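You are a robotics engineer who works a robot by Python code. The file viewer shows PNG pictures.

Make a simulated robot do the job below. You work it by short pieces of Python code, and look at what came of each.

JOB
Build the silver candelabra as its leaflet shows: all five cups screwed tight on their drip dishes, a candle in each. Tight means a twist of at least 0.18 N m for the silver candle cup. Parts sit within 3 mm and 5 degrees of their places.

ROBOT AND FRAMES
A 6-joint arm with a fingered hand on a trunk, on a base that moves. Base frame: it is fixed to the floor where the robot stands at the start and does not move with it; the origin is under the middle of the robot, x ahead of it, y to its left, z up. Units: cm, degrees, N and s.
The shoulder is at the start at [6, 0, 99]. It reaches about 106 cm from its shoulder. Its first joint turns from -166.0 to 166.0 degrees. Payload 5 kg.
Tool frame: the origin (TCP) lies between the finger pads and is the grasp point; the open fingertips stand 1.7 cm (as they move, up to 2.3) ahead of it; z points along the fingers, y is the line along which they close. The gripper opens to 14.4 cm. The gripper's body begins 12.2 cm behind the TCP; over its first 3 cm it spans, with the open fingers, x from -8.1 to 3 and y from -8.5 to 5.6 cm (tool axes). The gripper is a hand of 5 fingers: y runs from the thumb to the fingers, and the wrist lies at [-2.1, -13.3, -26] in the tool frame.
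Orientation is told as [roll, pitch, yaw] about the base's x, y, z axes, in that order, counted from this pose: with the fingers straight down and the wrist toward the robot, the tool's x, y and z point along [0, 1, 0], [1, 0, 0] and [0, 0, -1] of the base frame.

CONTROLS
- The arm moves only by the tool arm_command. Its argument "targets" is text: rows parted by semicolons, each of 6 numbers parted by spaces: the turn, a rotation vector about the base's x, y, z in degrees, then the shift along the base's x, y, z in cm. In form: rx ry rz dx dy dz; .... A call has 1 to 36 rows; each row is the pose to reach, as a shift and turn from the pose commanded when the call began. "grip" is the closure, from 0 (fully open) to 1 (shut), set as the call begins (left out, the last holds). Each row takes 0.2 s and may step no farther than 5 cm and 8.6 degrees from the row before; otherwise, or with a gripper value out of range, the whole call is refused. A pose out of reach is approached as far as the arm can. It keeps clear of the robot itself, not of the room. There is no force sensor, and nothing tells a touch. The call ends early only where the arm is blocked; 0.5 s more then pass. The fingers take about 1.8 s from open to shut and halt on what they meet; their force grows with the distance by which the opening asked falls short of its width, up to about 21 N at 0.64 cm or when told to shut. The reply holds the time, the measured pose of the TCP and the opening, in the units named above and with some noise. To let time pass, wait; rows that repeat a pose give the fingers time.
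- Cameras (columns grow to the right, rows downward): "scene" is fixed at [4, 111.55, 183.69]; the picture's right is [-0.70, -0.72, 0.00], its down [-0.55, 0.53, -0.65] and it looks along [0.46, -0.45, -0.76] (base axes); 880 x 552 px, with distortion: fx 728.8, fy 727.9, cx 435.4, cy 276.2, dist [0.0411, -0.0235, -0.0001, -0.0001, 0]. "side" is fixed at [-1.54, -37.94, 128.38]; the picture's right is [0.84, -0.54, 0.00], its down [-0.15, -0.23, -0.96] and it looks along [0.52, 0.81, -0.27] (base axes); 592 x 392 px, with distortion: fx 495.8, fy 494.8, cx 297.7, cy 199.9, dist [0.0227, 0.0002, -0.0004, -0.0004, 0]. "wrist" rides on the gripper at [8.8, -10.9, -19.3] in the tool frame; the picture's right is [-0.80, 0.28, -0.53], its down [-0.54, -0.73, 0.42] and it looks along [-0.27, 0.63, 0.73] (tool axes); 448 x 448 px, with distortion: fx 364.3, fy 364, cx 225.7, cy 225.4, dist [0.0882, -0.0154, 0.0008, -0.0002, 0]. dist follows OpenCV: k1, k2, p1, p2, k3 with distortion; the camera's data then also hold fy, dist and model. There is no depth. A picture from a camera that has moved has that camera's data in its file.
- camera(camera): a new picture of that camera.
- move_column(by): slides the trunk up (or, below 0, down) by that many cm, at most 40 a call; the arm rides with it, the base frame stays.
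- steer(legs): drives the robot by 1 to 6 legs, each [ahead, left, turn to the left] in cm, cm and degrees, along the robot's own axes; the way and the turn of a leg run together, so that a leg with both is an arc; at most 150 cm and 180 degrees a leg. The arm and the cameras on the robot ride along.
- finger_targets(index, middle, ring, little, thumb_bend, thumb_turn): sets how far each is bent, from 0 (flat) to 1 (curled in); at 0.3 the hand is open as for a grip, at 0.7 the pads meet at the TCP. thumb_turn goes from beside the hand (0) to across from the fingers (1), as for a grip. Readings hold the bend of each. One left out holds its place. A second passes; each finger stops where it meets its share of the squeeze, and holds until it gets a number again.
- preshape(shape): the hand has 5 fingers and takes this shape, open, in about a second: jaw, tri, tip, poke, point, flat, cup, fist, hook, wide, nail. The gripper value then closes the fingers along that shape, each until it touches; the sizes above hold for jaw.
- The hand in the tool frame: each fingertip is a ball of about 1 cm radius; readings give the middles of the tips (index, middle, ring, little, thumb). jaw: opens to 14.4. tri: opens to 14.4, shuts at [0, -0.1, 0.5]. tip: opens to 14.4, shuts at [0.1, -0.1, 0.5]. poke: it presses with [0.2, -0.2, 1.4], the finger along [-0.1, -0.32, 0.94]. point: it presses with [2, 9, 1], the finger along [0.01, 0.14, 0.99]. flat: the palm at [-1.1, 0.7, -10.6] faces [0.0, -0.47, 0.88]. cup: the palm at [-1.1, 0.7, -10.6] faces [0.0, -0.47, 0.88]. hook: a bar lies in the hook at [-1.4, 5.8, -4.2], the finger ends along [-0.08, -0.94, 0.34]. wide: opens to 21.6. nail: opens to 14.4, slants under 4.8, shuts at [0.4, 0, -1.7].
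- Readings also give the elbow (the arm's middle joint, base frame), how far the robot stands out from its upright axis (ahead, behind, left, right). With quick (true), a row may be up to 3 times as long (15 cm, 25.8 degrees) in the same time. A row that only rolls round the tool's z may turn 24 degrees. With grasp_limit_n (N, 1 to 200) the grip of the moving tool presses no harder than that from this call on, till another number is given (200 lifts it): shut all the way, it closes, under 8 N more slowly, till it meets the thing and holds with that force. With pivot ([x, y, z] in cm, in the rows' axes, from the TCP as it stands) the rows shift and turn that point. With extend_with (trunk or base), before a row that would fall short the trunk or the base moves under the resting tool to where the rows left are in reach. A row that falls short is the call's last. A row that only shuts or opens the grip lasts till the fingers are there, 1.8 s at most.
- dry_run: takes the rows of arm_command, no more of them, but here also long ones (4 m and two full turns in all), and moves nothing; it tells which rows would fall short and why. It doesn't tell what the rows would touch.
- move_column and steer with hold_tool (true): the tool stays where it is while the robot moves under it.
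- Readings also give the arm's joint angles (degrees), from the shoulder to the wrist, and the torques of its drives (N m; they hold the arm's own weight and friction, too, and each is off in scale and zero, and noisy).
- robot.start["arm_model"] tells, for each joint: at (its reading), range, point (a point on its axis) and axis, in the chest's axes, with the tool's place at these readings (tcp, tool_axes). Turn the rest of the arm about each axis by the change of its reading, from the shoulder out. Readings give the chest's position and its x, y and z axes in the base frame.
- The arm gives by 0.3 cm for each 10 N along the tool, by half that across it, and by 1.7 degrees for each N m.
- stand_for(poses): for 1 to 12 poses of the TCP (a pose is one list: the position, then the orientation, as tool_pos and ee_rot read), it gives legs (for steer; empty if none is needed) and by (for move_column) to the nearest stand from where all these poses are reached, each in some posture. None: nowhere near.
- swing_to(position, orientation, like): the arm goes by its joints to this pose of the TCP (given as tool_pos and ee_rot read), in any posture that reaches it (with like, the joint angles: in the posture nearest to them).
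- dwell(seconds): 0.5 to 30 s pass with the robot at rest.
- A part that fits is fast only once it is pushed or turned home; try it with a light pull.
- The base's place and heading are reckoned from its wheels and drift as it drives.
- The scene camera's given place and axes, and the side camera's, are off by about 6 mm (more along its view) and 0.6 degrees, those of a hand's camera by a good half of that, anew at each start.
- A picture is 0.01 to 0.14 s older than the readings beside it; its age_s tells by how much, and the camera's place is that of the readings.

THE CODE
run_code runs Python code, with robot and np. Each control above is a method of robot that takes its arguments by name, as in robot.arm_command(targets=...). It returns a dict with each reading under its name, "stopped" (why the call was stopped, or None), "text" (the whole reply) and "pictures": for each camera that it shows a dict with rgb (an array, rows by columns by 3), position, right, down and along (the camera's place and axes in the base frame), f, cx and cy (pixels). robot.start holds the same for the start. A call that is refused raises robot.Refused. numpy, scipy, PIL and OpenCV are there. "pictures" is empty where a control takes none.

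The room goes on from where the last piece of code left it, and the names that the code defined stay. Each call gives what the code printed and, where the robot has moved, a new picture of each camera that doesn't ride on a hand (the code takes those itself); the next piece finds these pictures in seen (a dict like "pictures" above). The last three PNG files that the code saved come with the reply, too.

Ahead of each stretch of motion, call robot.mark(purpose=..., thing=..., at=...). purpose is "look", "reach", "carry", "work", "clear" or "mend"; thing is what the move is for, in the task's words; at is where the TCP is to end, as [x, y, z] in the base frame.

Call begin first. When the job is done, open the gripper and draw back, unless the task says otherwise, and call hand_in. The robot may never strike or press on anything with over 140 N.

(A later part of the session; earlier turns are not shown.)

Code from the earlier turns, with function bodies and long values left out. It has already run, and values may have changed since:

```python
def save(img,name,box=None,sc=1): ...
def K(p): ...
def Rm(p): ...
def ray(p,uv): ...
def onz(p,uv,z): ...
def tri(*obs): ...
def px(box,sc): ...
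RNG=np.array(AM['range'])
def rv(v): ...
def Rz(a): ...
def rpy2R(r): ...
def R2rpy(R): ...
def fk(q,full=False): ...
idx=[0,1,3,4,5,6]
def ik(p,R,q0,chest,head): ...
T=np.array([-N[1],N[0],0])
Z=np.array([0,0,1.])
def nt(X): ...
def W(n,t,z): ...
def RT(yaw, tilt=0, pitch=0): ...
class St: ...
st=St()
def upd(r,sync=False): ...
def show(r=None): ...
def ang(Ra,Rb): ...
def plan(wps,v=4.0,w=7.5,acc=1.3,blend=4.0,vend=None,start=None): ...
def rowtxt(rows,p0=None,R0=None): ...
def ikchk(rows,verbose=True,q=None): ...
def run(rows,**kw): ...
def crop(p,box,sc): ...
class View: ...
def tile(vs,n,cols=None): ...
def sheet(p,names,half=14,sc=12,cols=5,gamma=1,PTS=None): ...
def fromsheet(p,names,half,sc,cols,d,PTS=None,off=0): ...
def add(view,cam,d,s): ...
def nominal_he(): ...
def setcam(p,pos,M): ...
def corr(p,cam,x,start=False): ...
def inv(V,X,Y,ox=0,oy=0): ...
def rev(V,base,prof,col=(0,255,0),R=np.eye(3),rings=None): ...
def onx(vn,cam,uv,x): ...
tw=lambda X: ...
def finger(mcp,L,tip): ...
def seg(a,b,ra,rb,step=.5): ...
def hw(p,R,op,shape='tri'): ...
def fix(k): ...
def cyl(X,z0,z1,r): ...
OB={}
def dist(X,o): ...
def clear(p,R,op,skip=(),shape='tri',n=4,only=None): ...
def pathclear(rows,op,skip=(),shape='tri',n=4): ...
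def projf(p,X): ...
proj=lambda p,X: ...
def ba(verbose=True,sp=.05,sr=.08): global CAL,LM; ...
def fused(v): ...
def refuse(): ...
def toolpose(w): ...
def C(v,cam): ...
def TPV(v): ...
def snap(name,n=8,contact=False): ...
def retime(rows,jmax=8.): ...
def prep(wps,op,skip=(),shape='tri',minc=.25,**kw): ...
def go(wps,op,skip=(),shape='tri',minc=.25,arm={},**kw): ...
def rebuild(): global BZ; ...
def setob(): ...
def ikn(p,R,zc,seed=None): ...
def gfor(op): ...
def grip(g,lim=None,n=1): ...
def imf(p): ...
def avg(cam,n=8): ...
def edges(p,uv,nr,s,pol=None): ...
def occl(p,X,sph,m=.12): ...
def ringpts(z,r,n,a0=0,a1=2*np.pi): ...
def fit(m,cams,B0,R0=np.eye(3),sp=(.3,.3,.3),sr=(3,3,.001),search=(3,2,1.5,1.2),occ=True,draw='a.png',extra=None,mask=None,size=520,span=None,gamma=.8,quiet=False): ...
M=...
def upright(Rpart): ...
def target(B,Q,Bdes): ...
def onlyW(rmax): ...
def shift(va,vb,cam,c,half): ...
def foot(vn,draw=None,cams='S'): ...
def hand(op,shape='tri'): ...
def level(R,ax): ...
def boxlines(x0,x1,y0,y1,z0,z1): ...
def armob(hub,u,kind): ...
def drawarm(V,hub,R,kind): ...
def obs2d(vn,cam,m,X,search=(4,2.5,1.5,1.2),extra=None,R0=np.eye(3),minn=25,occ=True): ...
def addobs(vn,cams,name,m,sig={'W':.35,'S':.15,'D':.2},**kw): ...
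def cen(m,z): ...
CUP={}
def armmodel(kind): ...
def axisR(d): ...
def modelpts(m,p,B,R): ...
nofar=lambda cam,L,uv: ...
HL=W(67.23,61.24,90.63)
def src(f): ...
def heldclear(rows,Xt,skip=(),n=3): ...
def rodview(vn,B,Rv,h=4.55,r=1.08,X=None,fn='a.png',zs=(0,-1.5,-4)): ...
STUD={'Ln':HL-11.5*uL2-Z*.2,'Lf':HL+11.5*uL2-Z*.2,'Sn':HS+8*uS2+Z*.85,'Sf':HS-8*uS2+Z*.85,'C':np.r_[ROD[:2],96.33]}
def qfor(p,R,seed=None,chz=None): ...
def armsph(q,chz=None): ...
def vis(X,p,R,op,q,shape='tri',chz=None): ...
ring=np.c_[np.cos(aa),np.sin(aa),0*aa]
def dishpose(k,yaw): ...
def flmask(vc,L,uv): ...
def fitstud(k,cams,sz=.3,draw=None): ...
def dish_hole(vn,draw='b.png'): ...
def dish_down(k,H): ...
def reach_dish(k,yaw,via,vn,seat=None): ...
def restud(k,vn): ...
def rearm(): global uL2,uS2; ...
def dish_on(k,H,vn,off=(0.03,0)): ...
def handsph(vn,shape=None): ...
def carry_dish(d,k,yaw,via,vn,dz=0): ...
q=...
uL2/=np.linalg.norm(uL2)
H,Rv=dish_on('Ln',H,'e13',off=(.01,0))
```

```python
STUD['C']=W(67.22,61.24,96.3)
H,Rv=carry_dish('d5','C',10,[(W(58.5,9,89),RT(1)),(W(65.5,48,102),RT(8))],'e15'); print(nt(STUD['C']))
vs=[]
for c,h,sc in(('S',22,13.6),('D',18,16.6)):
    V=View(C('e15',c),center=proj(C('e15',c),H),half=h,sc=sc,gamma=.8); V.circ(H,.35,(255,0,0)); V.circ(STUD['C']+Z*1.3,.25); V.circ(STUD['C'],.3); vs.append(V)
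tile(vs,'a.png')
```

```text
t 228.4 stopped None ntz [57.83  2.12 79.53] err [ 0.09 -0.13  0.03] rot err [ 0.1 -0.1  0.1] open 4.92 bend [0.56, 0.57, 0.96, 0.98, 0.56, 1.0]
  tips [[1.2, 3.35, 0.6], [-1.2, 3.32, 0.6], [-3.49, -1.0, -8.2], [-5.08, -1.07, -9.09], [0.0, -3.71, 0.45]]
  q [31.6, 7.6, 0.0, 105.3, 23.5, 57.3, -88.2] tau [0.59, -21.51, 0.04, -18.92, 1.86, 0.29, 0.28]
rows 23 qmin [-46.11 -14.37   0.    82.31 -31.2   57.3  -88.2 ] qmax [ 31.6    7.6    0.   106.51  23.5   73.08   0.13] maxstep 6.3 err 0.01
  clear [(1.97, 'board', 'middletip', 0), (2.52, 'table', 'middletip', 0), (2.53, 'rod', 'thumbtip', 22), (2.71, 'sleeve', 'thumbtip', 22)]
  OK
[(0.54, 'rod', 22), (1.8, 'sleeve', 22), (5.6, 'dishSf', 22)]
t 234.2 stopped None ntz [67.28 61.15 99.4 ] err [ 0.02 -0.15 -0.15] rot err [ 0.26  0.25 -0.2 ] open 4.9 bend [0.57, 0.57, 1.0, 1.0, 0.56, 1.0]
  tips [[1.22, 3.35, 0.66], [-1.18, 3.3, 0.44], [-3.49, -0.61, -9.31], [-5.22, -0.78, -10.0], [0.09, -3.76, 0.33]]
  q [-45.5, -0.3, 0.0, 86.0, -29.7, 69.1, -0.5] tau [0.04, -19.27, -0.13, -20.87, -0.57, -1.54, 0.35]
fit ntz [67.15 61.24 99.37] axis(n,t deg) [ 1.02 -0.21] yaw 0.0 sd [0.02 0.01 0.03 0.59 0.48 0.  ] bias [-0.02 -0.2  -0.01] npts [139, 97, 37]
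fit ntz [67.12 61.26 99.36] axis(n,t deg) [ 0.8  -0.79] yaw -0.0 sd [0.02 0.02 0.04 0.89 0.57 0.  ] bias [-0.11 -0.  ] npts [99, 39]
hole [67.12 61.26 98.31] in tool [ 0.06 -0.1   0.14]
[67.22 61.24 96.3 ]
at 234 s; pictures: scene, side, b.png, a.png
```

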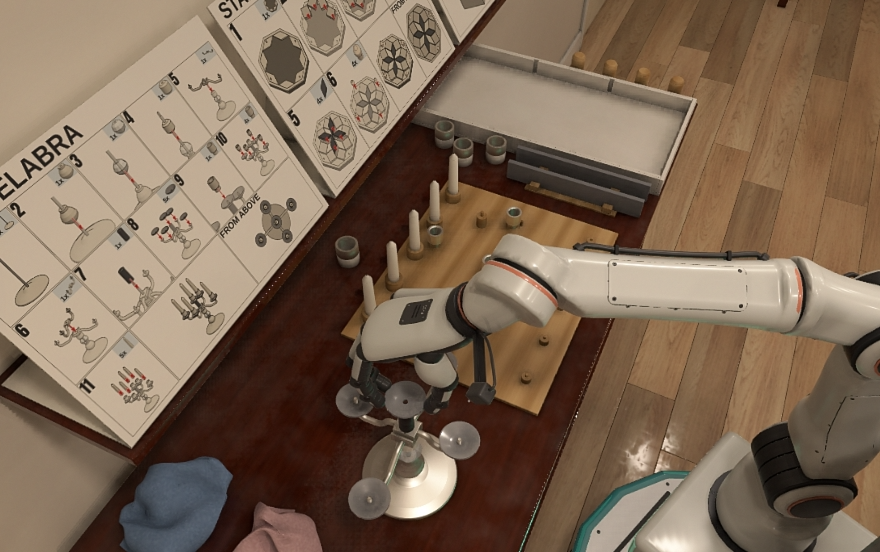

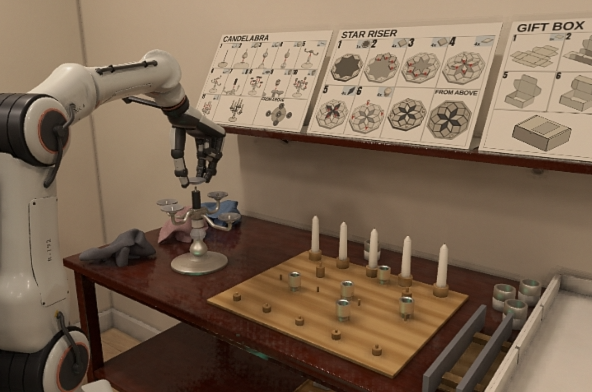

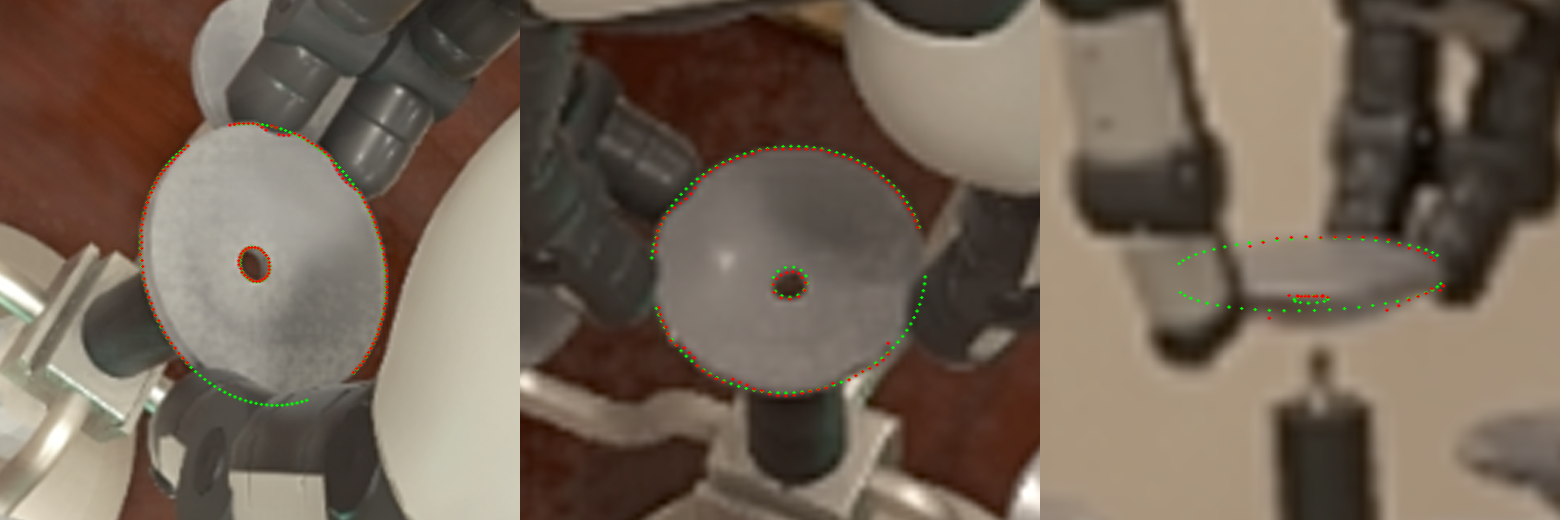

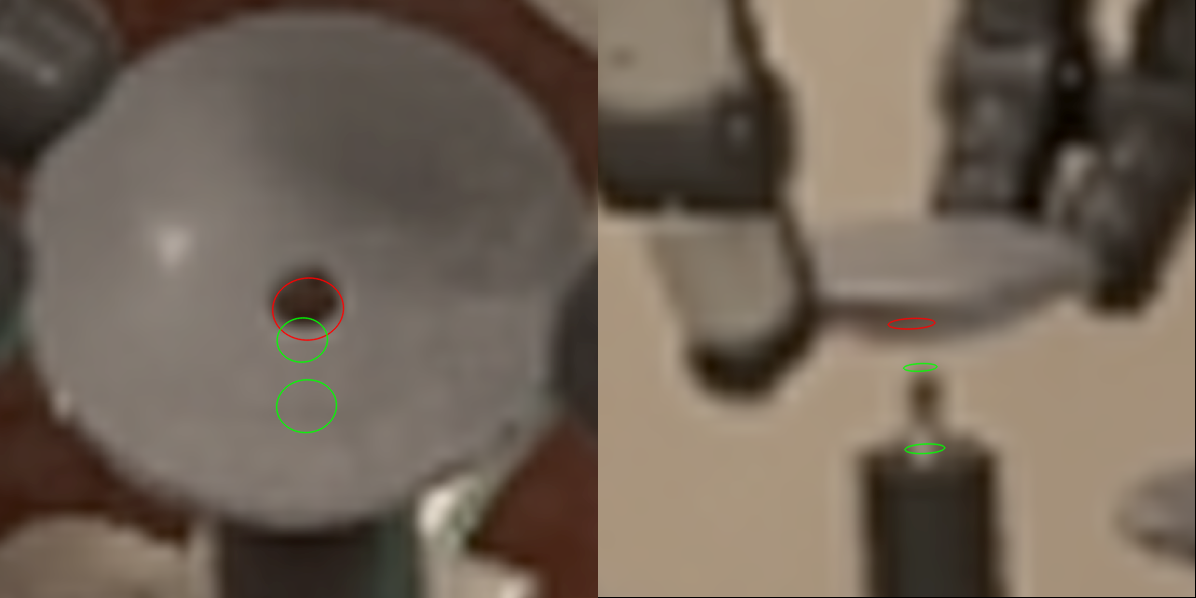

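```python
H,Rv=dish_on('C',H,'e16',off=(.01,-.04))
```

```text
rows 5 qmin [-45.81  -0.3    0.    86.   -30.18  66.86  -0.5 ] qmax [-45.5   -0.06   0.    87.92 -29.7   69.1    0.84] maxstep 0.5 err 0.0
  clear [(1.76, 'sleeve', 'thumbtip', 4), (2.06, 'rod', 'thumbtip', 4), (3.34, 'dishSf', 'middletip', 4), (3.46, 'dishSn', 'thumbtip', 4)]
  OK
t 235.5 stopped None ntz [67.34 61.19 98.2 ] err [-0.04 -0.04 -0.04] rot err [ 0.26  0.25 -0.2 ] open 4.9 bend [0.57, 0.57, 1.0, 1.0, 0.56, 1.0]
  tips [[1.22, 3.35, 0.66], [-1.18, 3.3, 0.44], [-3.49, -0.61, -9.31], [-5.22, -0.78, -10.0], [0.09, -3.76, 0.33]]
  q [-45.4, -0.5, 0.0, 88.0, -29.2, 66.9, 0.6] tau [0.56, -19.88, -0.17, -20.46, -0.47, -1.67, 0.35]
fit ntz [67.26 61.25 98.04] axis(n,t deg) [0.86 0.32] yaw 0.0 sd [0.02 0.01 0.03 0.62 0.5  0.  ] bias [-0.04 -0.21 -0.03] npts [136, 96, 41]
fit ntz [67.25 61.33 98.1 ] axis(n,t deg) [ 2.46 -0.07] yaw 0.0 sd [0.02 0.02 0.04 0.65 1.01 0.  ] bias [-0.09 -0.1 ] npts [97, 43]
hole [67.22 61.3  97.03] in tool [ 0.05 -0.06  0.2 ]
at 236 s; pictures: scene, side, b.png
```

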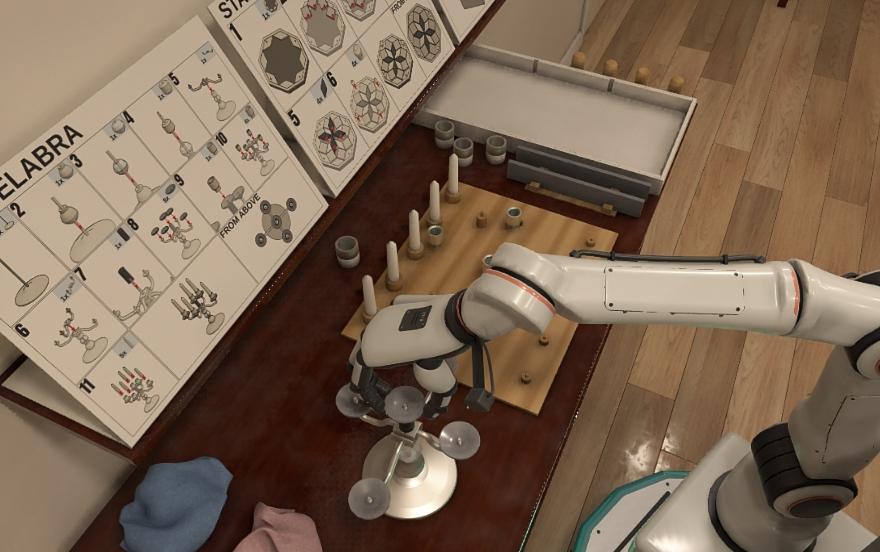

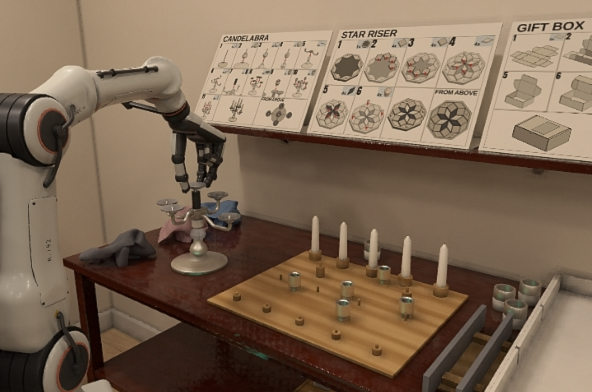

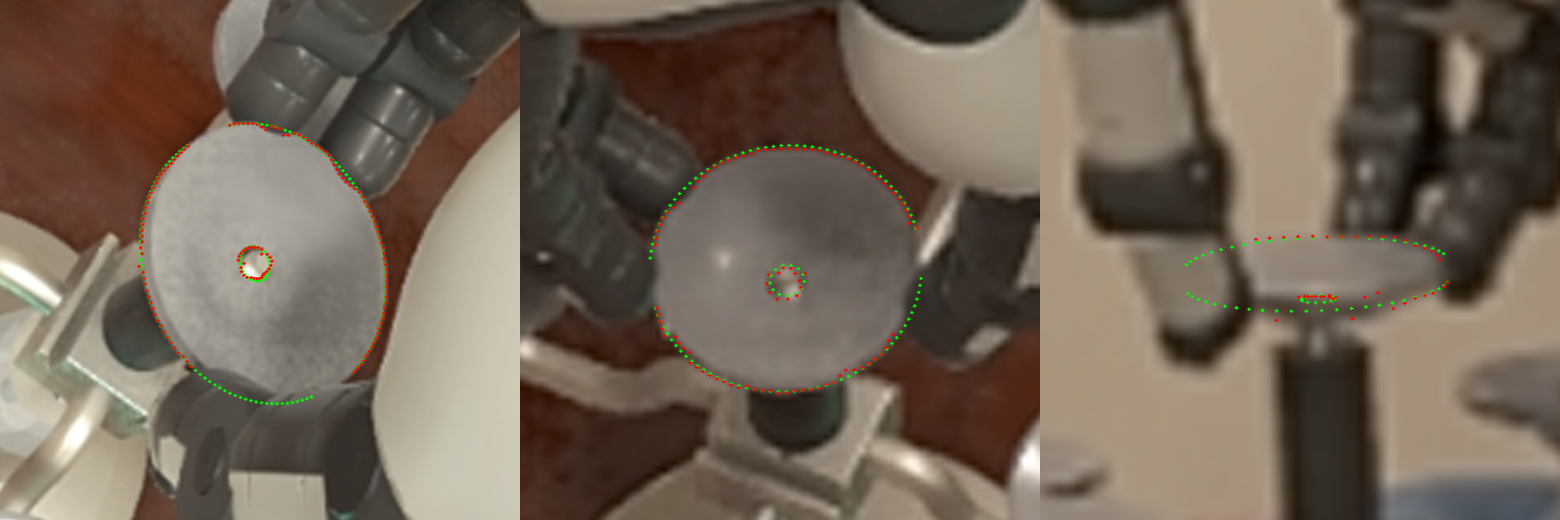

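```python
OBsave=dict(OB)
OB['dishC']=[cyl(STUD['C'],96.8,97.5,2.82),cyl(STUD['C'],96.3,96.8,1.8)]
def cupob(k): z=STUD[k][2]+.35; return [cyl(STUD[k],z+1.2,z+3.85,1.55),cyl(STUD[k],z,z+1.2,1.0)]
def sweep(k,chz=None,yaws=np.arange(-180,181,10),op=3.6,skip=(),dz=3.8,pitch=0):
    p=STUD[k]+Z*dz; out={}
    c=np.array(st.r['chest position'],float); hd=st.r['robot x, y, heading'][2]
    if chz is not None: c[2]=chz
    q0=qfor(p,RT(40,0,pitch),chz=chz)
    for ys in (yaws[yaws>=40],yaws[yaws<40][::-1]):
        q=q0.copy()
        for y in ys:
            q2,e=ik(p,RT(y,0,pitch),q,c,hd)
            if e>.05 or (q2[idx]<RNG[idx,0]+3).any() or (q2[idx]>RNG[idx,1]-3).any(): break
            A=armsph(q2,chz); da=min((np.min([dist(A[:,:3],o) for o in OB['shelf']],0)-A[:,3]).min(),99)
            out[y]=(np.round(q2[idx]),round(np.abs(q2-q).max()),clear(p,RT(y,0,pitch),op,skip=skip,n=1)[0],round(da,1)); q=q2
    return dict(sorted(out.items()))
for chz in(83.3,92):
    print('chest',chz)
    for y,v in sweep('C',chz,skip=('dishC','rod','sleeve')).items(): print(y,v)
print(M['foot'])
print(st.r['text'][-900:])
```

```text
chest 83.3
-70 (array([-58.,  26.,  51., -95., 144.,  40.]), 14, (5.92, 'dishSf', 'indextip'), np.float64(22.8))
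-60 (array([-58.,  21.,  59., -84., 129.,  44.]), 12, (5.68, 'dishSf', 'indextip'), np.float64(24.0))
-50 (array([-57.,  16.,  65., -77., 117.,  44.]), 11, (5.5, 'dishSf', 'indextip'), np.float64(25.1))
-40 (array([-57.,  12.,  71., -70., 107.,  41.]), 10, (5.37, 'dishSf', 'indextip'), np.float64(25.9))
-30 (array([-55.,   8.,  76., -63.,  97.,  37.]), 9, (5.3, 'dishSf', 'indextip'), np.float64(26.5))
-20 (array([-54.,   5.,  79., -56.,  88.,  31.]), 8, (5.28, 'dishSf', 'indextip'), np.float64(26.8))
-10 (array([-51.,   3.,  82., -49.,  80.,  23.]), 11, (5.31, 'dishSf', 'indextip'), np.float64(26.8))
0 (array([-49.,   1.,  84., -40.,  74.,  12.]), 13, (5.35, 'dishSn', 'thumbtip'), np.float64(26.6))
10 (array([-46.,  -0.,  85., -30.,  70.,  -1.]), 14, (5.33, 'dishSf', 'middletip'), np.float64(26.1))
20 (array([-43.,  -0.,  85., -21.,  68., -15.]), 15, (5.27, 'dishSf', 'middletip'), np.float64(25.4))
30 (array([-40.,   1.,  84., -12.,  69., -31.]), 15, (5.25, 'dishSf', 'middletip'), np.float64(24.5))
40 (array([-37.,   2.,  82.,  -5.,  72., -46.]), 0, (5.28, 'dishSf', 'middletip'), np.float64(23.3))
50 (array([-35.,   5.,  80.,   0.,  77., -61.]), 15, (5.36, 'dishSf', 'middletip'), np.float64(22.0))
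60 (array([-33.,   8.,  76.,   3.,  84., -74.]), 14, (5.5, 'dishSf', 'middletip'), np.float64(20.6))
70 (array([-32.,  12.,  71.,   4.,  92., -87.]), 13, (5.7, 'dishSf', 'middletip'), np.float64(19.2))
80 (array([-31.,  16.,  66.,   3., 102., -99.]), 12, (5.95, 'dishSf', 'middletip'), np.float64(17.7))
90 (array([ -31.,   21.,   59.,   -0.,  112., -112.]), 12, (6.24, 'dishSf', 'middletip'), np.float64(16.3))
100 (array([ -31.,   26.,   52.,   -5.,  123., -124.]), 13, (6.28, 'dishSn', 'indextip'), np.float64(14.9))
110 (array([ -31.,   32.,   42.,  -13.,  137., -139.]), 15, (5.99, 'dishSn', 'indextip'), np.float64(13.7))
120 (array([ -32.,   40.,   30.,  -30.,  159., -161.]), 22, (5.75, 'dishSn', 'indextip'), np.float64(12.6))
chest 92
-90 (array([-56.,  32.,  55., -94., 150.,  57.]), 15, (6.26, 'dishSn', 'middletip'), np.float64(20.1))
-80 (array([-57.,  27.,  62., -85., 136.,  61.]), 12, (6.2, 'dishSf', 'indextip'), np.float64(21.5))
-70 (array([-58.,  23.,  69., -79., 124.,  62.]), 11, (5.92, 'dishSf', 'indextip'), np.float64(22.8))
-60 (array([-58.,  18.,  75., -74., 113.,  61.]), 10, (5.68, 'dishSf', 'indextip'), np.float64(24.0))
-50 (array([-57.,  14.,  80., -69., 103.,  59.]), 10, (5.5, 'dishSf', 'indextip'), np.float64(25.1))
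-40 (array([-57.,  10.,  85., -65.,  93.,  55.]), 9, (5.37, 'dishSf', 'indextip'), np.float64(25.9))
-30 (array([-55.,   7.,  89., -60.,  84.,  50.]), 9, (5.3, 'dishSf', 'indextip'), np.float64(26.5))
-20 (array([-54.,   4.,  93., -54.,  75.,  43.]), 9, (5.28, 'dishSf', 'indextip'), np.float64(26.8))
-10 (array([-51.,   1.,  96., -47.,  67.,  34.]), 12, (5.31, 'dishSf', 'indextip'), np.float64(26.8))
0 (array([-49.,  -0.,  97., -38.,  60.,  22.]), 15, (5.35, 'dishSn', 'thumbtip'), np.float64(26.6))
10 (array([-46.,  -1.,  98., -28.,  55.,   7.]), 17, (5.33, 'dishSf', 'middletip'), np.float64(26.1))
20 (array([-43.,  -1.,  98., -17.,  53., -10.]), 18, (5.27, 'dishSf', 'middletip'), np.float64(25.4))
30 (array([-40.,  -0.,  98.,  -6.,  54., -28.]), 18, (5.25, 'dishSf', 'middletip'), np.float64(24.5))
40 (array([-37.,   1.,  96.,   2.,  58., -46.]), 0, (5.28, 'dishSf', 'middletip'), np.float64(23.3))
50 (array([-35.,   4.,  93.,   8.,  64., -62.]), 16, (5.36, 'dishSf', 'middletip'), np.float64(22.0))
60 (array([-33.,   7.,  90.,  11.,  71., -76.]), 14, (5.5, 'dishSf', 'middletip'), np.float64(20.6))
70 (array([-32.,  10.,  85.,  11.,  79., -89.]), 13, (5.7, 'dishSf', 'middletip'), np.float64(19.2))
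80 (array([ -31.,   14.,   81.,   10.,   88., -101.]), 12, (5.95, 'dishSf', 'middletip'), np.float64(17.7))
90 (array([ -31.,   18.,   75.,    7.,   97., -113.]), 12, (6.24, 'dishSf', 'middletip'), np.float64(16.3))
100 (array([ -31.,   22.,   69.,    3.,  107., -124.]), 11, (6.28, 'dishSn', 'indextip'), np.float64(14.9))
110 (array([ -31.,   27.,   63.,   -3.,  118., -136.]), 12, (5.99, 'dishSn', 'indextip'), np.float64(13.7))
120 (array([ -32.,   32.,   55.,  -11.,  129., -149.]), 13, (5.75, 'dishSn', 'indextip'), np.float64(12.6))
130 (array([ -33.,   37.,   48.,  -21.,  143., -164.]), 16, (5.56, 'dishSn', 'indextip'), np.float64(11.7))
{'circles': [(0, 7.45, 'all', -1)]}
time: 235.5
tool_pos: [42.77, 80.31, 98.2]
ee_rot: [0.3, 0.2, 29.5]
opening: 4.9
shape: tri
bend: [0.57, 0.57, 1.0, 1.0, 0.56, 1.0]
fingertips: [[1.22, 3.35, 0.66], [-1.18, 3.3, 0.44], [-3.49, -0.61, -9.31], [-5.22, -0.78, -10.0], [0.09, -3.76, 0.33]]
joint angles: [-45.4, -0.5, 0.0, 88.0, -29.2, 66.9, 0.6]
joint torques: [0.56, -19.88, -0.17, -20.46, -0.47, -1.67, 0.35]
elbow: [3.39, 42.8, 118.54]
joints allow a turn about the tool's z of: [90.0, -110.0]
trunk travel left (down, up): [-23.9, 35.1]
robot x, y, heading: [-4.88, 40.39, -0.1]
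stands out: [56.4, 31.9, 46.3, 31.9]
chest position: [-5.0, 40.29, 83.23]
chest axes: [[1.0, -0.0026, -0.0005], [0.0026, 1.0, -0.0013], [0.0005, 0.0013, 1.0]]
at 236 s; pictures: none, as the robot has not moved
```

```python
for chz in(83.3,92,96,100):
    print('chest',chz)
    for k in 'ABCDE':
        print('  ',k,[None if (q:=qfor(np.r_[CUP[k][:2],80.42],RT(y),chz=chz)) is None else tuple(np.round(q[[4,5,6]]).astype(int).tolist()) for y in(0,20,40,60)])
OB['cC']=cupob('C')
for chz in(83.3,92,96,100):
    print('chest',chz)
    for k in('C','Ln','Lf','Sn','Sf'):
        s_=sweep(k,chz,skip=('dish'+k,'c'+k)+(('rod','sleeve') if k=='C' else ()))
        ys=list(s_); print('  ',k,min(ys),max(ys),'minj6',min(v[0][4] for v in s_.values()),'maxstep',max(v[1] for v in s_.values()),'tight',[(int(y),v[2][0],v[2][1],v[2][2]) for y,v in s_.items() if v[2][0]<.9] if chz==96 else '', 'shelf',min(v[3] for v in s_.values()))
del OB['cC']
```

```text
chest 83.3
   A [(4, 37, -31), (20, 48, -70), (22, 65, -97), (16, 82, -119)]
   B [(14, 44, -53), (20, 59, -83), (17, 77, -107), (9, 96, -128)]
   C [(20, 47, -67), (22, 63, -95), (16, 81, -117), (7, 98, -137)]
   D [(16, 55, -68), (16, 72, -94), (10, 93, -116), (-3, 118, -138)]
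   E [(6, 51, -46), (13, 67, -75), (9, 88, -99), None]
chest 92
   A [(16, 23, -36), (34, 37, -79), (31, 55, -104), (23, 72, -123)]
   B [(26, 32, -60), (30, 49, -90), (24, 67, -111), (14, 85, -130)]
   C [(33, 36, -77), (32, 53, -102), (24, 70, -121), (13, 87, -139)]
   D [(25, 44, -74), (24, 62, -98), (16, 82, -118), (4, 104, -138)]
   E [(14, 40, -49), (20, 56, -79), (16, 77, -102), (5, 103, -122)]
chest 96
   A [(26, 17, -43), (42, 33, -86), (36, 50, -108), (26, 68, -125)]
   B [(34, 27, -66), (36, 44, -95), (28, 63, -114), (17, 81, -132)]
   C [(42, 31, -84), (37, 49, -106), (27, 66, -124), (16, 83, -140)]
   D [(31, 40, -77), (27, 58, -101), (18, 78, -120), (6, 99, -139)]
   E [(18, 35, -51), (24, 52, -82), (19, 72, -103), (8, 98, -123)]
chest 100
   A [(44, 11, -59), (52, 29, -95), (42, 47, -113), (30, 64, -128)]
   B [(44, 23, -75), (41, 41, -100), (32, 59, -117), (20, 77, -133)]
   C [(52, 27, -93), (43, 45, -112), (31, 62, -127), (18, 78, -142)]
   D [(36, 36, -82), (31, 55, -104), (21, 74, -121), (8, 95, -139)]
   E [(23, 30, -54), (28, 48, -84), (22, 68, -105), (10, 93, -124)]
chest 83.3
   C -70 120 minj6 68.0 maxstep 22 tight  shelf 12.6
   Ln -100 120 minj6 58.0 maxstep 17 tight  shelf 9.4
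   Lf -70 120 minj6 60.0 maxstep 22 tight  shelf 10.2
   Sn -90 130 minj6 62.0 maxstep 17 tight  shelf 16.7
   Sf -70 100 minj6 64.0 maxstep 24 tight  shelf 6.3
chest 92
   C -90 130 minj6 53.0 maxstep 18 tight  shelf 11.7
   Ln -120 120 minj6 43.0 maxstep 21 tight  shelf 9.4
   Lf -80 140 minj6 45.0 maxstep 20 tight  shelf 8.0
   Sn -110 130 minj6 48.0 maxstep 20 tight  shelf 16.7
   Sf -80 120 minj6 50.0 maxstep 27 tight  shelf 4.2
chest 96
   C -100 130 minj6 47.0 maxstep 20 tight [] shelf 11.7
   Ln -130 120 minj6 37.0 maxstep 23 tight [(100, 0.84, 'dishC', 'middle'), (110, 0.74, 'dishC', 'middle')] shelf 9.4
   Lf -90 140 minj6 39.0 maxstep 22 tight [(-80, 0.77, 'dishC', 'middle'), (-70, 0.71, 'dishC', 'middle')] shelf 8.0
   Sn -130 140 minj6 41.0 maxstep 22 tight [(-40, 0.66, 'dishC', 'index'), (-30, 0.0, 'dishC', 'index'), (-20, -0.45, 'dishC', 'index'), (-10, -0.61, 'dishC', 'index'), (0, -0.53, 'dishC', 'middle'), (10, -1.17, 'cC', 'middle'), (20, -1.39, 'cC', 'middle'), (30, -1.01, 'dishC', 'middle'), (40, -0.49, 'dishC', 'middle'), (50, 0.19, 'cC', 'ring'), (60, 0.11, 'cC', 'ring'), (70, 0.42, 'cC', 'ring'), (80, 0.81, 'cC', 'little')] shelf 15.6
   Sf -90 120 minj6 44.0 maxstep 20 tight [(-20, 0.49, 'dishC', 'thumbtip'), (-10, 0.11, 'dishC', 'thumbtip'), (0, -0.06, 'dishC', 'thumbtip'), (10, -0.0, 'dishC', 'thumbtip'), (20, 0.28, 'dishC', 'thumbtip'), (30, 0.76, 'dishC', 'thumbtip')] shelf 4.2
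chest 100
   C -110 130 minj6 40.0 maxstep 22 tight  shelf 11.7
   Ln -160 120 minj6 30.0 maxstep 26 tight  shelf 7.3
   Lf -100 140 minj6 33.0 maxstep 24 tight  shelf 8.0
   Sn -180 140 minj6 34.0 maxstep 25 tight  shelf 14.1
   Sf -100 130 minj6 37.0 maxstep 22 tight  shelf 3.5
at 236 s; pictures: none, as the robot has not moved
```

```python
del OB['dishC']
dish_down('C',H)
btc=np.array([-.03,-.12,3.45])
def cuppose(k,R): return np.r_[CUP[k][:2],76.97]-R@btc+T*.06
Rg=RT(30); pg=cuppose('A',Rg)
go([(st.pc+Z*3.5,st.Rc)],7.0,v=2,minc=.2) if False else None
wps=[(st.pc+Z*4.0,st.Rc),(W(68.5,46,100),RT(18)),(pg+Z*8,Rg),(pg+Z*3,Rg,2.5),(pg,Rg,1.0)]
rows,ok=prep(wps,7.0,blend=3,minc=.2,skip=('cupA',)); print(pathclear(rows[5:],4.4))
if ok:
    robot.mark(purpose='reach',thing='silver candle cup',at=[float(x) for x in pg])
    run(rows[:4]); run(rows[4:],grip=gfor(4.4)) if False else None
print(len(rows),[nt(r[0]) for r in rows[:6]])
```

```text
rows 3 qmin [-45.75  -0.5    0.    88.   -29.66  65.8    0.6 ] qmax [-45.4   -0.31   0.    88.94 -29.2   66.9    1.4 ] maxstep 0.5 err 0.0
  clear [(1.47, 'sleeve', 'thumbtip', 2), (2.05, 'rod', 'thumbtip', 0), (2.75, 'dishSf', 'middletip', 2), (2.9, 'dishSn', 'thumbtip', 2)]
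  OK
t 236.4 stopped None ntz [67.46 61.15 97.71] err [ 0.09 -0.09  0.1 ] rot err [ 0.26  0.25 -0.2 ] open 4.98 bend [0.57, 0.57, 1.0, 1.0, 0.55, 1.0]
  tips [[1.22, 3.24, 0.58], [-1.18, 3.3, 0.44], [-3.49, -0.61, -9.31], [-5.22, -0.78, -10.0], [-0.06, -3.67, 0.51]]
  q [-45.3, -0.7, 0.0, 89.1, -28.8, 65.9, 0.9] tau [1.35, -20.17, 0.0, -20.13, -0.69, -1.61, 0.28]
t 238.3 stopped None ntz [67.45 61.18 97.72] err [ 0.08 -0.05  0.01] rot err [ 0.26  0.25 -0.2 ] open 6.93 bend [0.51, 0.51, 0.95, 0.96, 0.5, 1.0]
  tips [[1.34, 4.41, 0.57], [-1.24, 4.54, 0.57], [-3.44, -0.96, -7.93], [-5.15, -1.14, -8.73], [-0.03, -4.64, 0.34]]
  q [-45.3, -0.7, 0.0, 89.0, -28.9, 65.9, 1.0] tau [0.67, -19.62, -0.04, -20.36, -0.55, -1.62, 0.31]
rows 18 qmin [-45.75  -4.13   0.    83.9  -30.48  56.38 -84.24] qmax [ -0.97   5.5    0.   106.3   22.19  71.31   1.  ] maxstep 8.0 err 0.01
  clear [(0.84, 'dishC', 'thumbtip', 0), (2.04, 'peg1', 'indextip', 17), (2.07, 'board', 'middletip', 17), (2.62, 'table', 'middletip', 17)]
  OK
[(0.6, 'cupA', 'thumbtip', 11), (2.07, 'board', 'middletip', 12), (2.37, 'peg1', 'indextip', 12), (2.62, 'table', 'middletip', 12)]
t 239.6 stopped None ntz [ 67.97  54.9  101.17] err [ 0.15 -0.22  0.15] rot err [0.39 0.09 0.29] open 6.94 bend [0.51, 0.51, 0.95, 0.96, 0.5, 1.0]
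  tips [[1.34, 4.41, 0.57], [-1.24, 4.54, 0.57], [-3.44, -0.96, -7.93], [-5.15, -1.14, -8.73], [-0.03, -4.64, 0.34]]
  q [-36.3, -2.5, 0.0, 86.3, -21.0, 69.6, -15.7] tau [1.05, -18.5, 0.01, -20.55, 0.03, -1.5, 0.27]
18 [array([67.37, 61.24, 98.58]), array([ 67.38,  61.11, 100.55]), array([ 67.55,  58.89, 101.42]), array([ 67.83,  55.12, 101.02]), array([ 68.08,  51.63, 100.63]), array([ 68.32,  48.33, 100.16])]
at 240 s; pictures: scene, side
```

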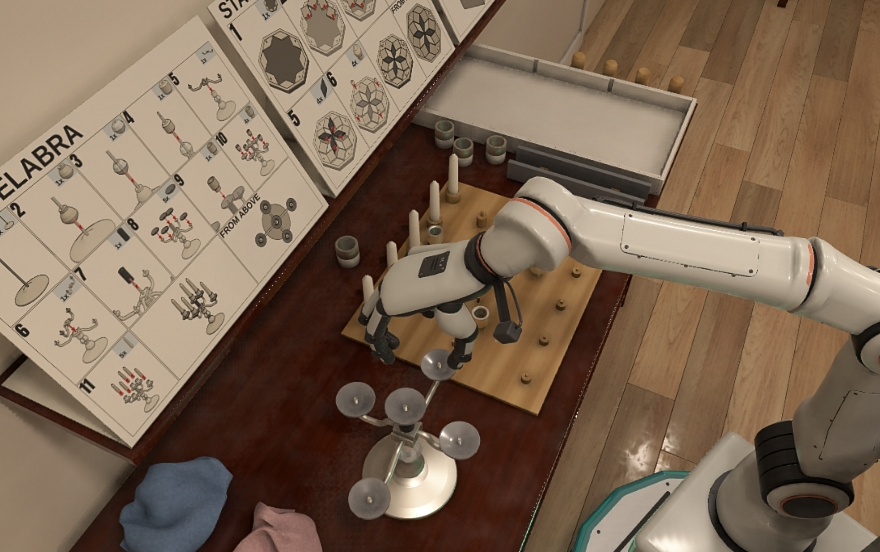

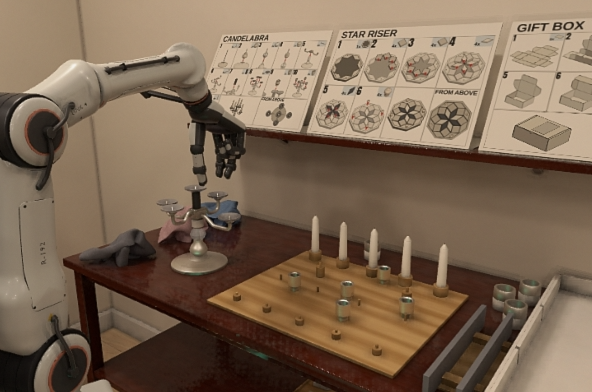

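```python
snap('f0')
def cupfit(vn,B0,R0=np.eye(3),draw='b.png',cams='WSD',**kw):
    return fit(M['cup'],[(vn,c) for c in cams],B0,R0,draw=draw,span=1.1,**kw)
go([(W(68.6,44,99),RT(20)),(pg+Z*8,Rg),(pg+Z*3,Rg,2.5),(pg,Rg,1.0)],4.4,blend=3,minc=.2,arm=dict(grip=gfor(4.4)))
snap('f1'); tp,R=TPV('f1')
B,Rv=cupfit('f1',np.r_[CUP['A'][:2],76.97],sr=(.01,.01,.001)); print(R.T@(B-tp))
for k in STUD:
    print(k,nt(STUD[k])); fit(M['dish'],[('f0','S'),('f1','S'),('f0','D'),('e15','D')][:3 if k=='C' else 4],STUD[k]+Z*1.15,draw=None)
```

```text
rows 16 qmin [-36.3   -4.13   0.    86.3  -21.    56.37 -84.21] qmax [ -1.     5.5    0.   106.3   22.19  69.6  -15.7 ] maxstep 7.8 err 0.01
  clear [(0.6, 'cupA', 'thumbtip', 14), (2.07, 'board', 'middletip', 15), (2.37, 'peg1', 'indextip', 15), (2.62, 'table', 'middletip', 15)]
  OK
t 243.4 stopped None ntz [69.35 30.55 80.44] err [ 0.01 -0.19  0.02] rot err [ 0.17  0.1  -0.1 ] open 4.47 bend [0.58, 0.58, 0.95, 0.96, 0.57, 1.0]
  tips [[1.22, 3.18, 0.58], [-1.17, 3.22, 0.43], [-3.54, -0.93, -7.86], [-5.18, -1.13, -8.72], [0.0, -3.28, 0.44]]
  q [-0.6, 5.7, 0.0, 106.1, 22.4, 56.8, -84.7] tau [0.43, -21.51, -0.04, -18.88, 1.71, 0.19, 0.32]
fit ntz [69.19 30.36 76.95] axis(n,t deg) [-0.  0.] yaw 0.0 sd [0.02 0.01 0.03 0.01 0.01 0.  ] bias [ 0.41  0.07 -0.07] npts [195, 75, 26]
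[-0.09 -0.26  3.53]
Ln [67.76 49.74 90.47]
fit ntz [67.69 49.79 91.69] axis(n,t deg) [0.21 0.18] yaw -0.0 sd [0.02 0.02 0.02 0.75 0.66 0.  ] bias [-0.37 -0.3  -0.02 -0.07] npts [75, 91, 59, 57]
Lf [66.87 72.71 90.45]
fit ntz [66.68 72.62 91.62] axis(n,t deg) [-0.39  0.6 ] yaw 0.0 sd [0.01 0.01 0.02 0.7  0.64 0.  ] bias [-0.15 -0.17  0.    0.  ] npts [107, 105, 53, 55]
Sn [59.21 60.77 92.66]
fit ntz [59.22 60.76 93.8 ] axis(n,t deg) [-0.19 -0.03] yaw 0.0 sd [0.01 0.01 0.02 0.65 0.63 0.  ] bias [-0.1  -0.11 -0.01 -0.  ] npts [107, 107, 47, 47]
Sf [75.17 61.57 92.68]
fit ntz [75.16 61.56 93.78] axis(n,t deg) [-0.92 -0.96] yaw -0.0 sd [0.02 0.01 0.02 0.72 0.61 0.  ] bias [-0.15 -0.17 -0.11 -0.06] npts [100, 102, 54, 56]
C [67.22 61.24 96.3 ]
fit ntz [67.26 61.08 97.29] axis(n,t deg) [-0.63 -2.66] yaw 0.0 sd [0.02 0.02 0.03 0.76 0.72 0.  ] bias [-0.06 -0.12 -0.27] npts [103, 105, 52]
at 243 s; pictures: scene, side, b.png
```

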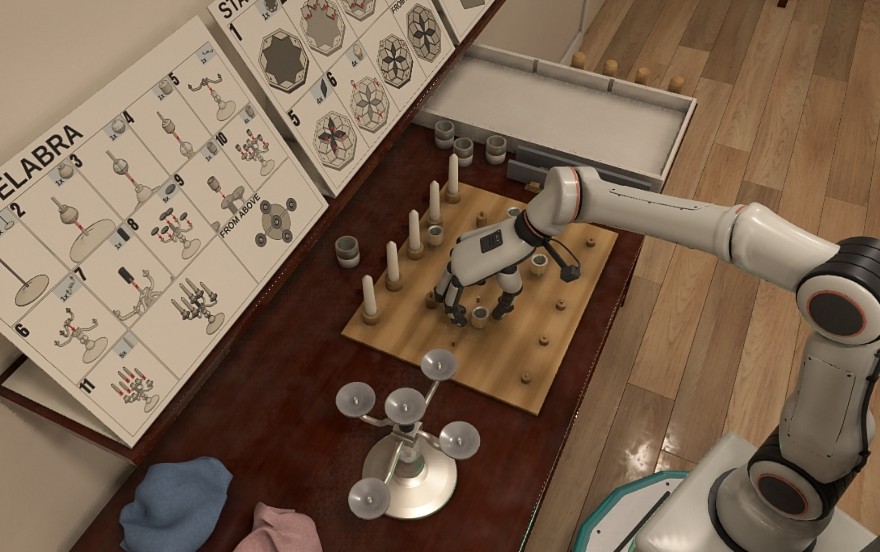

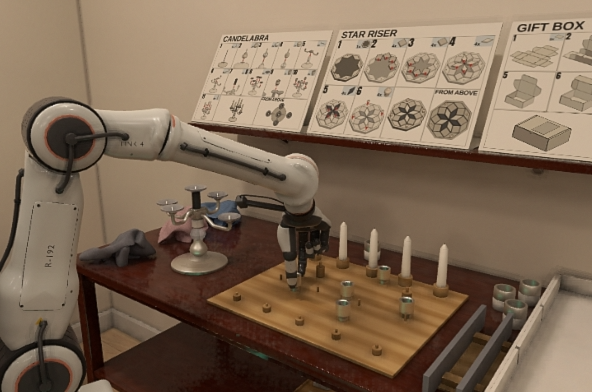

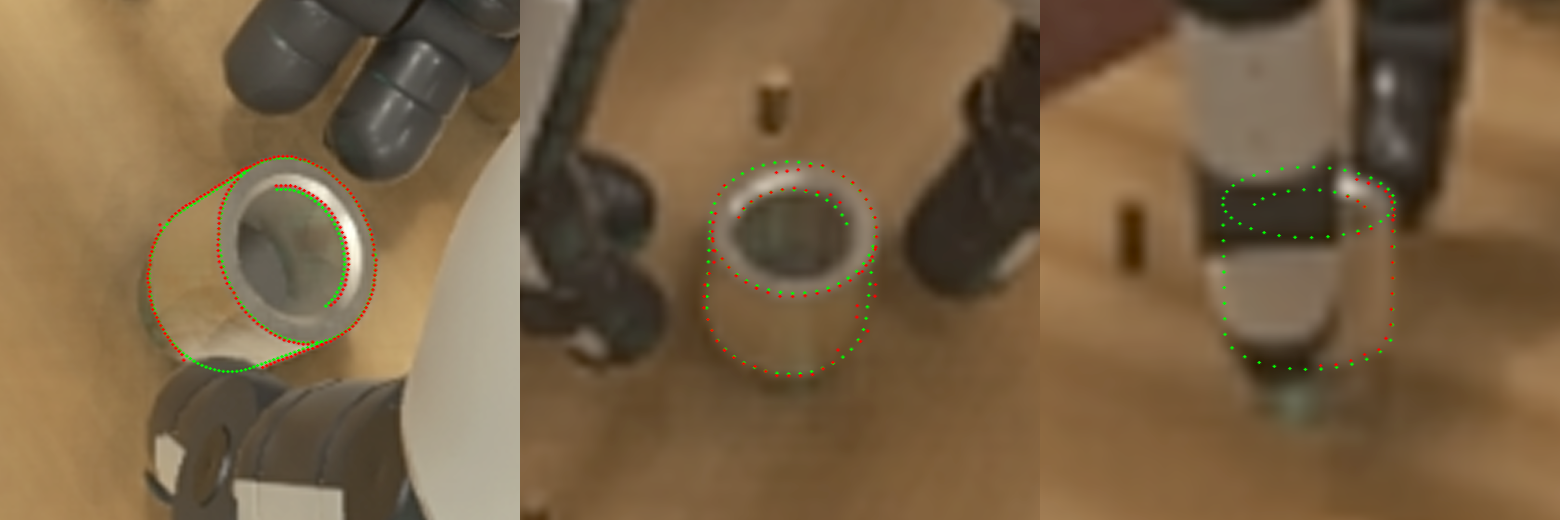

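```python
grip(1.0,12); snap('f2'); tp,R=TPV('f2')
B,Rv=cupfit('f2',B); bt=R.T@(B-tp); print(bt)
del OB['cupA']
robot.mark(purpose='carry',thing='silver candle cup',at=[float(x) for x in STUD['C']+Z*5.3])
c0=np.array(st.r['chest position']); r=robot.move_column(by=12.5); upd(r); c1=np.array(r['chest position']); print(c1-c0)
st.pc=st.pc+Z*12.5; show()
for yaw in(15,30,45,60,75,90,105,120):
    R=RT(yaw); Bh=STUD['C']+Z*1.8; p=Bh-R@bt; q=qfor(p,R)
    print(yaw,np.round(q[idx]),'top',vis(Bh+Z*3.85+ring*1.5,p,R,2.2,q),'low',vis(Bh+Z*1.3+ring*1.5,p,R,2.2,q),'foot',vis(Bh+ring*.95,p,R,2.2,q))
```

```text
t 245.7 stopped None ntz [69.34 30.55 80.45] err [-0.   -0.19  0.03] rot err [ 0.17  0.1  -0.1 ] open 2.21 bend [0.66, 0.66, 1.0, 1.0, 0.61, 1.0]
  tips [[1.24, 1.69, 0.62], [-1.2, 1.77, 0.49], [-3.47, -0.9, -8.89], [-5.09, -0.81, -9.69], [-0.07, -2.67, 0.39]]
  q [-0.6, 5.7, 0.0, 106.1, 22.4, 56.8, -84.7] tau [0.71, -20.8, -0.15, -19.28, 1.64, 0.21, 0.29]
fit ntz [69.16 30.29 76.97] axis(n,t deg) [0.27 0.17] yaw 0.0 sd [0.04 0.03 0.04 0.58 0.5  0.  ] bias [ 0.29  0.14 -0.05] npts [161, 57, 33]
[-0.15 -0.32  3.52]
[-0.03 -0.15 12.26]
t 247.7 stopped None ntz [69.29 30.7  92.96] err [-0.05 -0.05  0.04] rot err [ 0.17  0.1  -0.1 ] open 2.16 bend [0.66, 0.66, 1.0, 1.0, 0.62, 1.0]
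  tips [[1.24, 1.69, 0.62], [-1.2, 1.77, 0.49], [-3.43, -0.64, -9.28], [-5.16, -0.82, -9.92], [-0.07, -2.67, 0.39]]
  q [-0.7, 5.5, 0.0, 106.0, 22.2, 57.0, -84.4] tau [0.65, -21.42, -0.26, -19.45, 1.64, 0.34, 0.36]
15 [-45.  -0. 101. -22.  51.   1.] top [0.86, 0.58] low [0.75, 1.0] foot [1.0, 1.0]
30 [-40.   0. 100.  -5.  51. -27.] top [0.86, 0.47] low [0.75, 0.94] foot [1.0, 1.0]
45 [-37.   3.  97.   7.  57. -54.] top [0.89, 0.31] low [0.72, 0.92] foot [1.0, 1.0]
60 [-34.   7.  92.  12.  67. -76.] top [0.89, 0.31] low [0.72, 0.89] foot [0.75, 1.0]
75 [-32.  12.  86.  13.  80. -95.] top [0.72, 0.44] low [0.78, 0.94] foot [0.64, 1.0]
90 [ -31.   18.   78.    9.   94. -113.] top [0.42, 0.56] low [0.42, 1.0] foot [0.42, 1.0]
105 [ -32.   24.   70.    2.  108. -129.] top [0.14, 0.67] low [0.19, 1.0] foot [0.0, 1.0]
120 [ -33.   30.   60.   -8.  124. -148.] top [0.03, 0.72] low [0.06, 1.0] foot [0.06, 1.0]
at 248 s; pictures: scene, side, b.png
```

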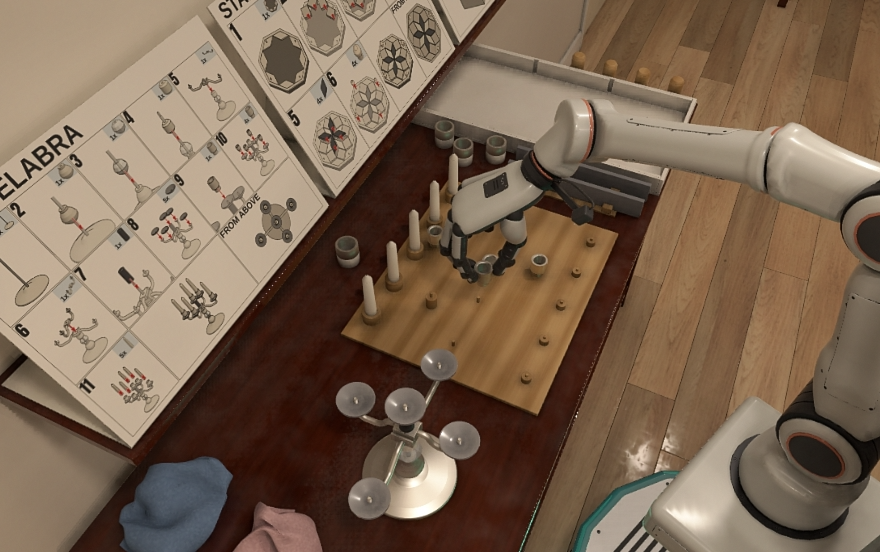

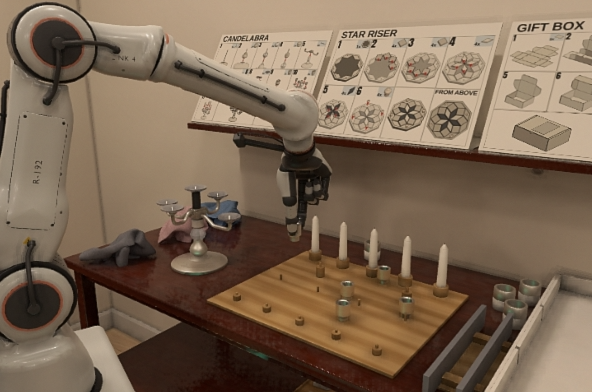

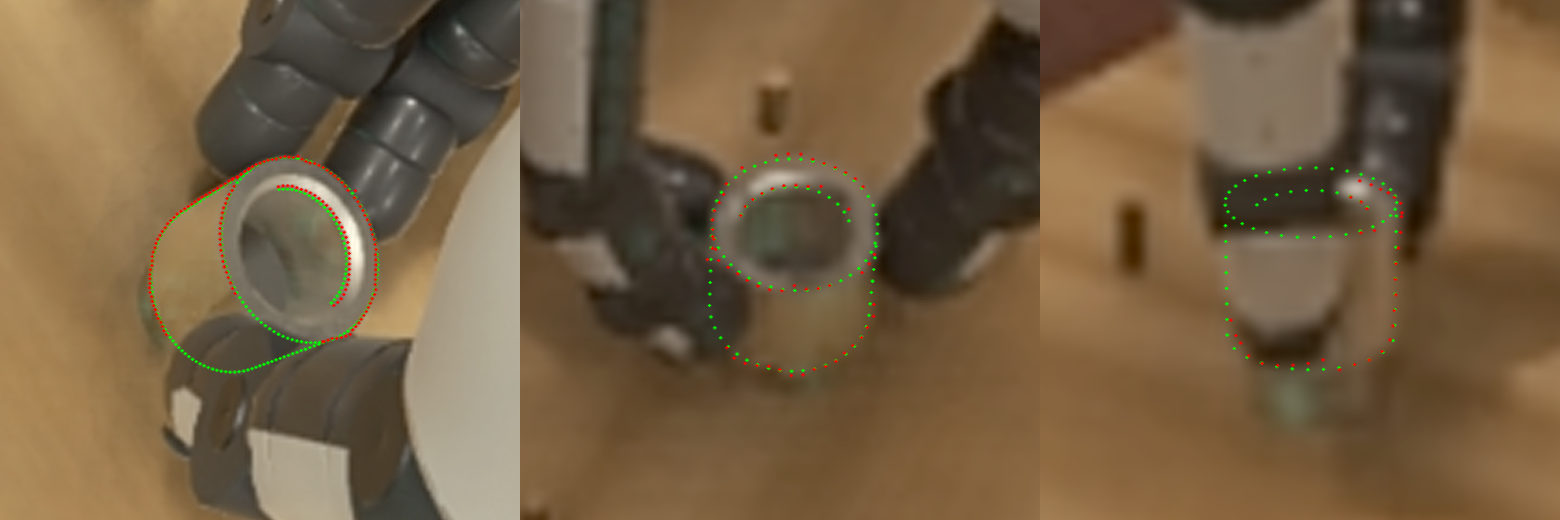

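```python
def Xcup(bt): return np.vstack([np.c_[bt+ring[::3]*.8-[0,0,.2],np.full(12,.2)],np.c_[bt+ring[::3]*1.25-[0,0,1.5],np.full(12,.3)],[[*(bt-[0,0,.2]),.2]]])
R1=RT(72); p1=STUD['C']+Z*1.9-R1@bt
wps=[(W(68.6,40,99.5),RT(45)),(p1+Z*1.8-T*5,RT(70)),(p1+Z*1.0,R1),(p1,R1,1.0)]
rows,ok=prep(wps,2.2,blend=3); hc=heldclear(rows,Xcup(bt)); print(hc)
M['cup2']=dict(circles=[(3.85,1.53,'all'),(3.62,1.06,'far',1)],hulls=[dict(prof=[(1.3,1.5),(3.85,1.53)],keep=(1.0,3.7))])
if ok and hc[0][0]>.3:
    robot.mark(purpose='carry',thing='silver candle cup',at=[float(x) for x in p1])
    run(rows); snap('f3'); tp,R=TPV('f3'); B0=tp+R@bt; print(nt(B0))
    B,Rv=cupfit('f3',B0); print(R.T@(B-tp)); Bf,Rf=cupfit('f3',B,Rv,cams='SD',draw=None)
    vs=[]
    for c,h,sc in(('W',50,6),('S',22,13.6),('D',18,16.6)):
        V=View(C('f3',c),center=proj(C('f3',c),B+Z*1),half=h,sc=sc,gamma=.8); V.circ(B,.95,(255,0,0),Rv); V.circ(B,.3,(255,0,0),Rv); V.circ(STUD['C']+Z*1.25,.25); vs.append(V)
    tile(vs,'a.png')
```

```text
rows 12 qmin [-32.16   3.25   0.    86.23  11.67  57.   -93.86] qmax [ -0.7   10.85   0.   106.    22.2   80.83 -84.26] maxstep 4.4 err 0.01
  clear [(2.9, 'dishC', 'middletip', 11), (3.05, 'rod', 'thumbtip', 11), (4.05, 'sleeve', 'thumbtip', 11), (7.26, 'dishSf', 'middletip', 11)]
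  OK
[(0.59, 'rod', 11), (0.8, 'dishC', 11), (1.85, 'sleeve', 11)]
t 250.7 stopped None ntz [ 67.29  61.45 101.66] err [ 0.12 -0.14 -0.06] rot err [-0.03  0.22 -0.  ] open 2.16 bend [0.67, 0.66, 1.0, 1.0, 0.62, 1.0]
  tips [[1.32, 1.64, 0.55], [-1.3, 1.77, 0.51], [-3.43, -0.64, -9.28], [-5.16, -0.82, -9.92], [-0.07, -2.67, 0.39]]
  q [-31.6, 11.0, 0.0, 86.8, 12.8, 78.2, -92.2] tau [0.96, -23.42, -0.13, -19.43, 2.19, 0.44, 0.26]
[67.32 61.16 98.16]
fit ntz [67.26 61.17 98.17] axis(n,t deg) [0.92 0.04] yaw 0.0 sd [0.03 0.04 0.02 0.71 0.55 0.  ] bias [ 0.2   0.07 -0.07] npts [155, 81, 30]
[-0.09 -0.32  3.51]
fit ntz [67.3  61.16 98.12] axis(n,t deg) [ 0.57 -0.4 ] yaw 0.0 sd [0.07 0.06 0.05 1.06 1.16 0.  ] bias [ 0.07 -0.  ] npts [80, 29]
at 251 s; pictures: scene, side, b.png, a.png
```

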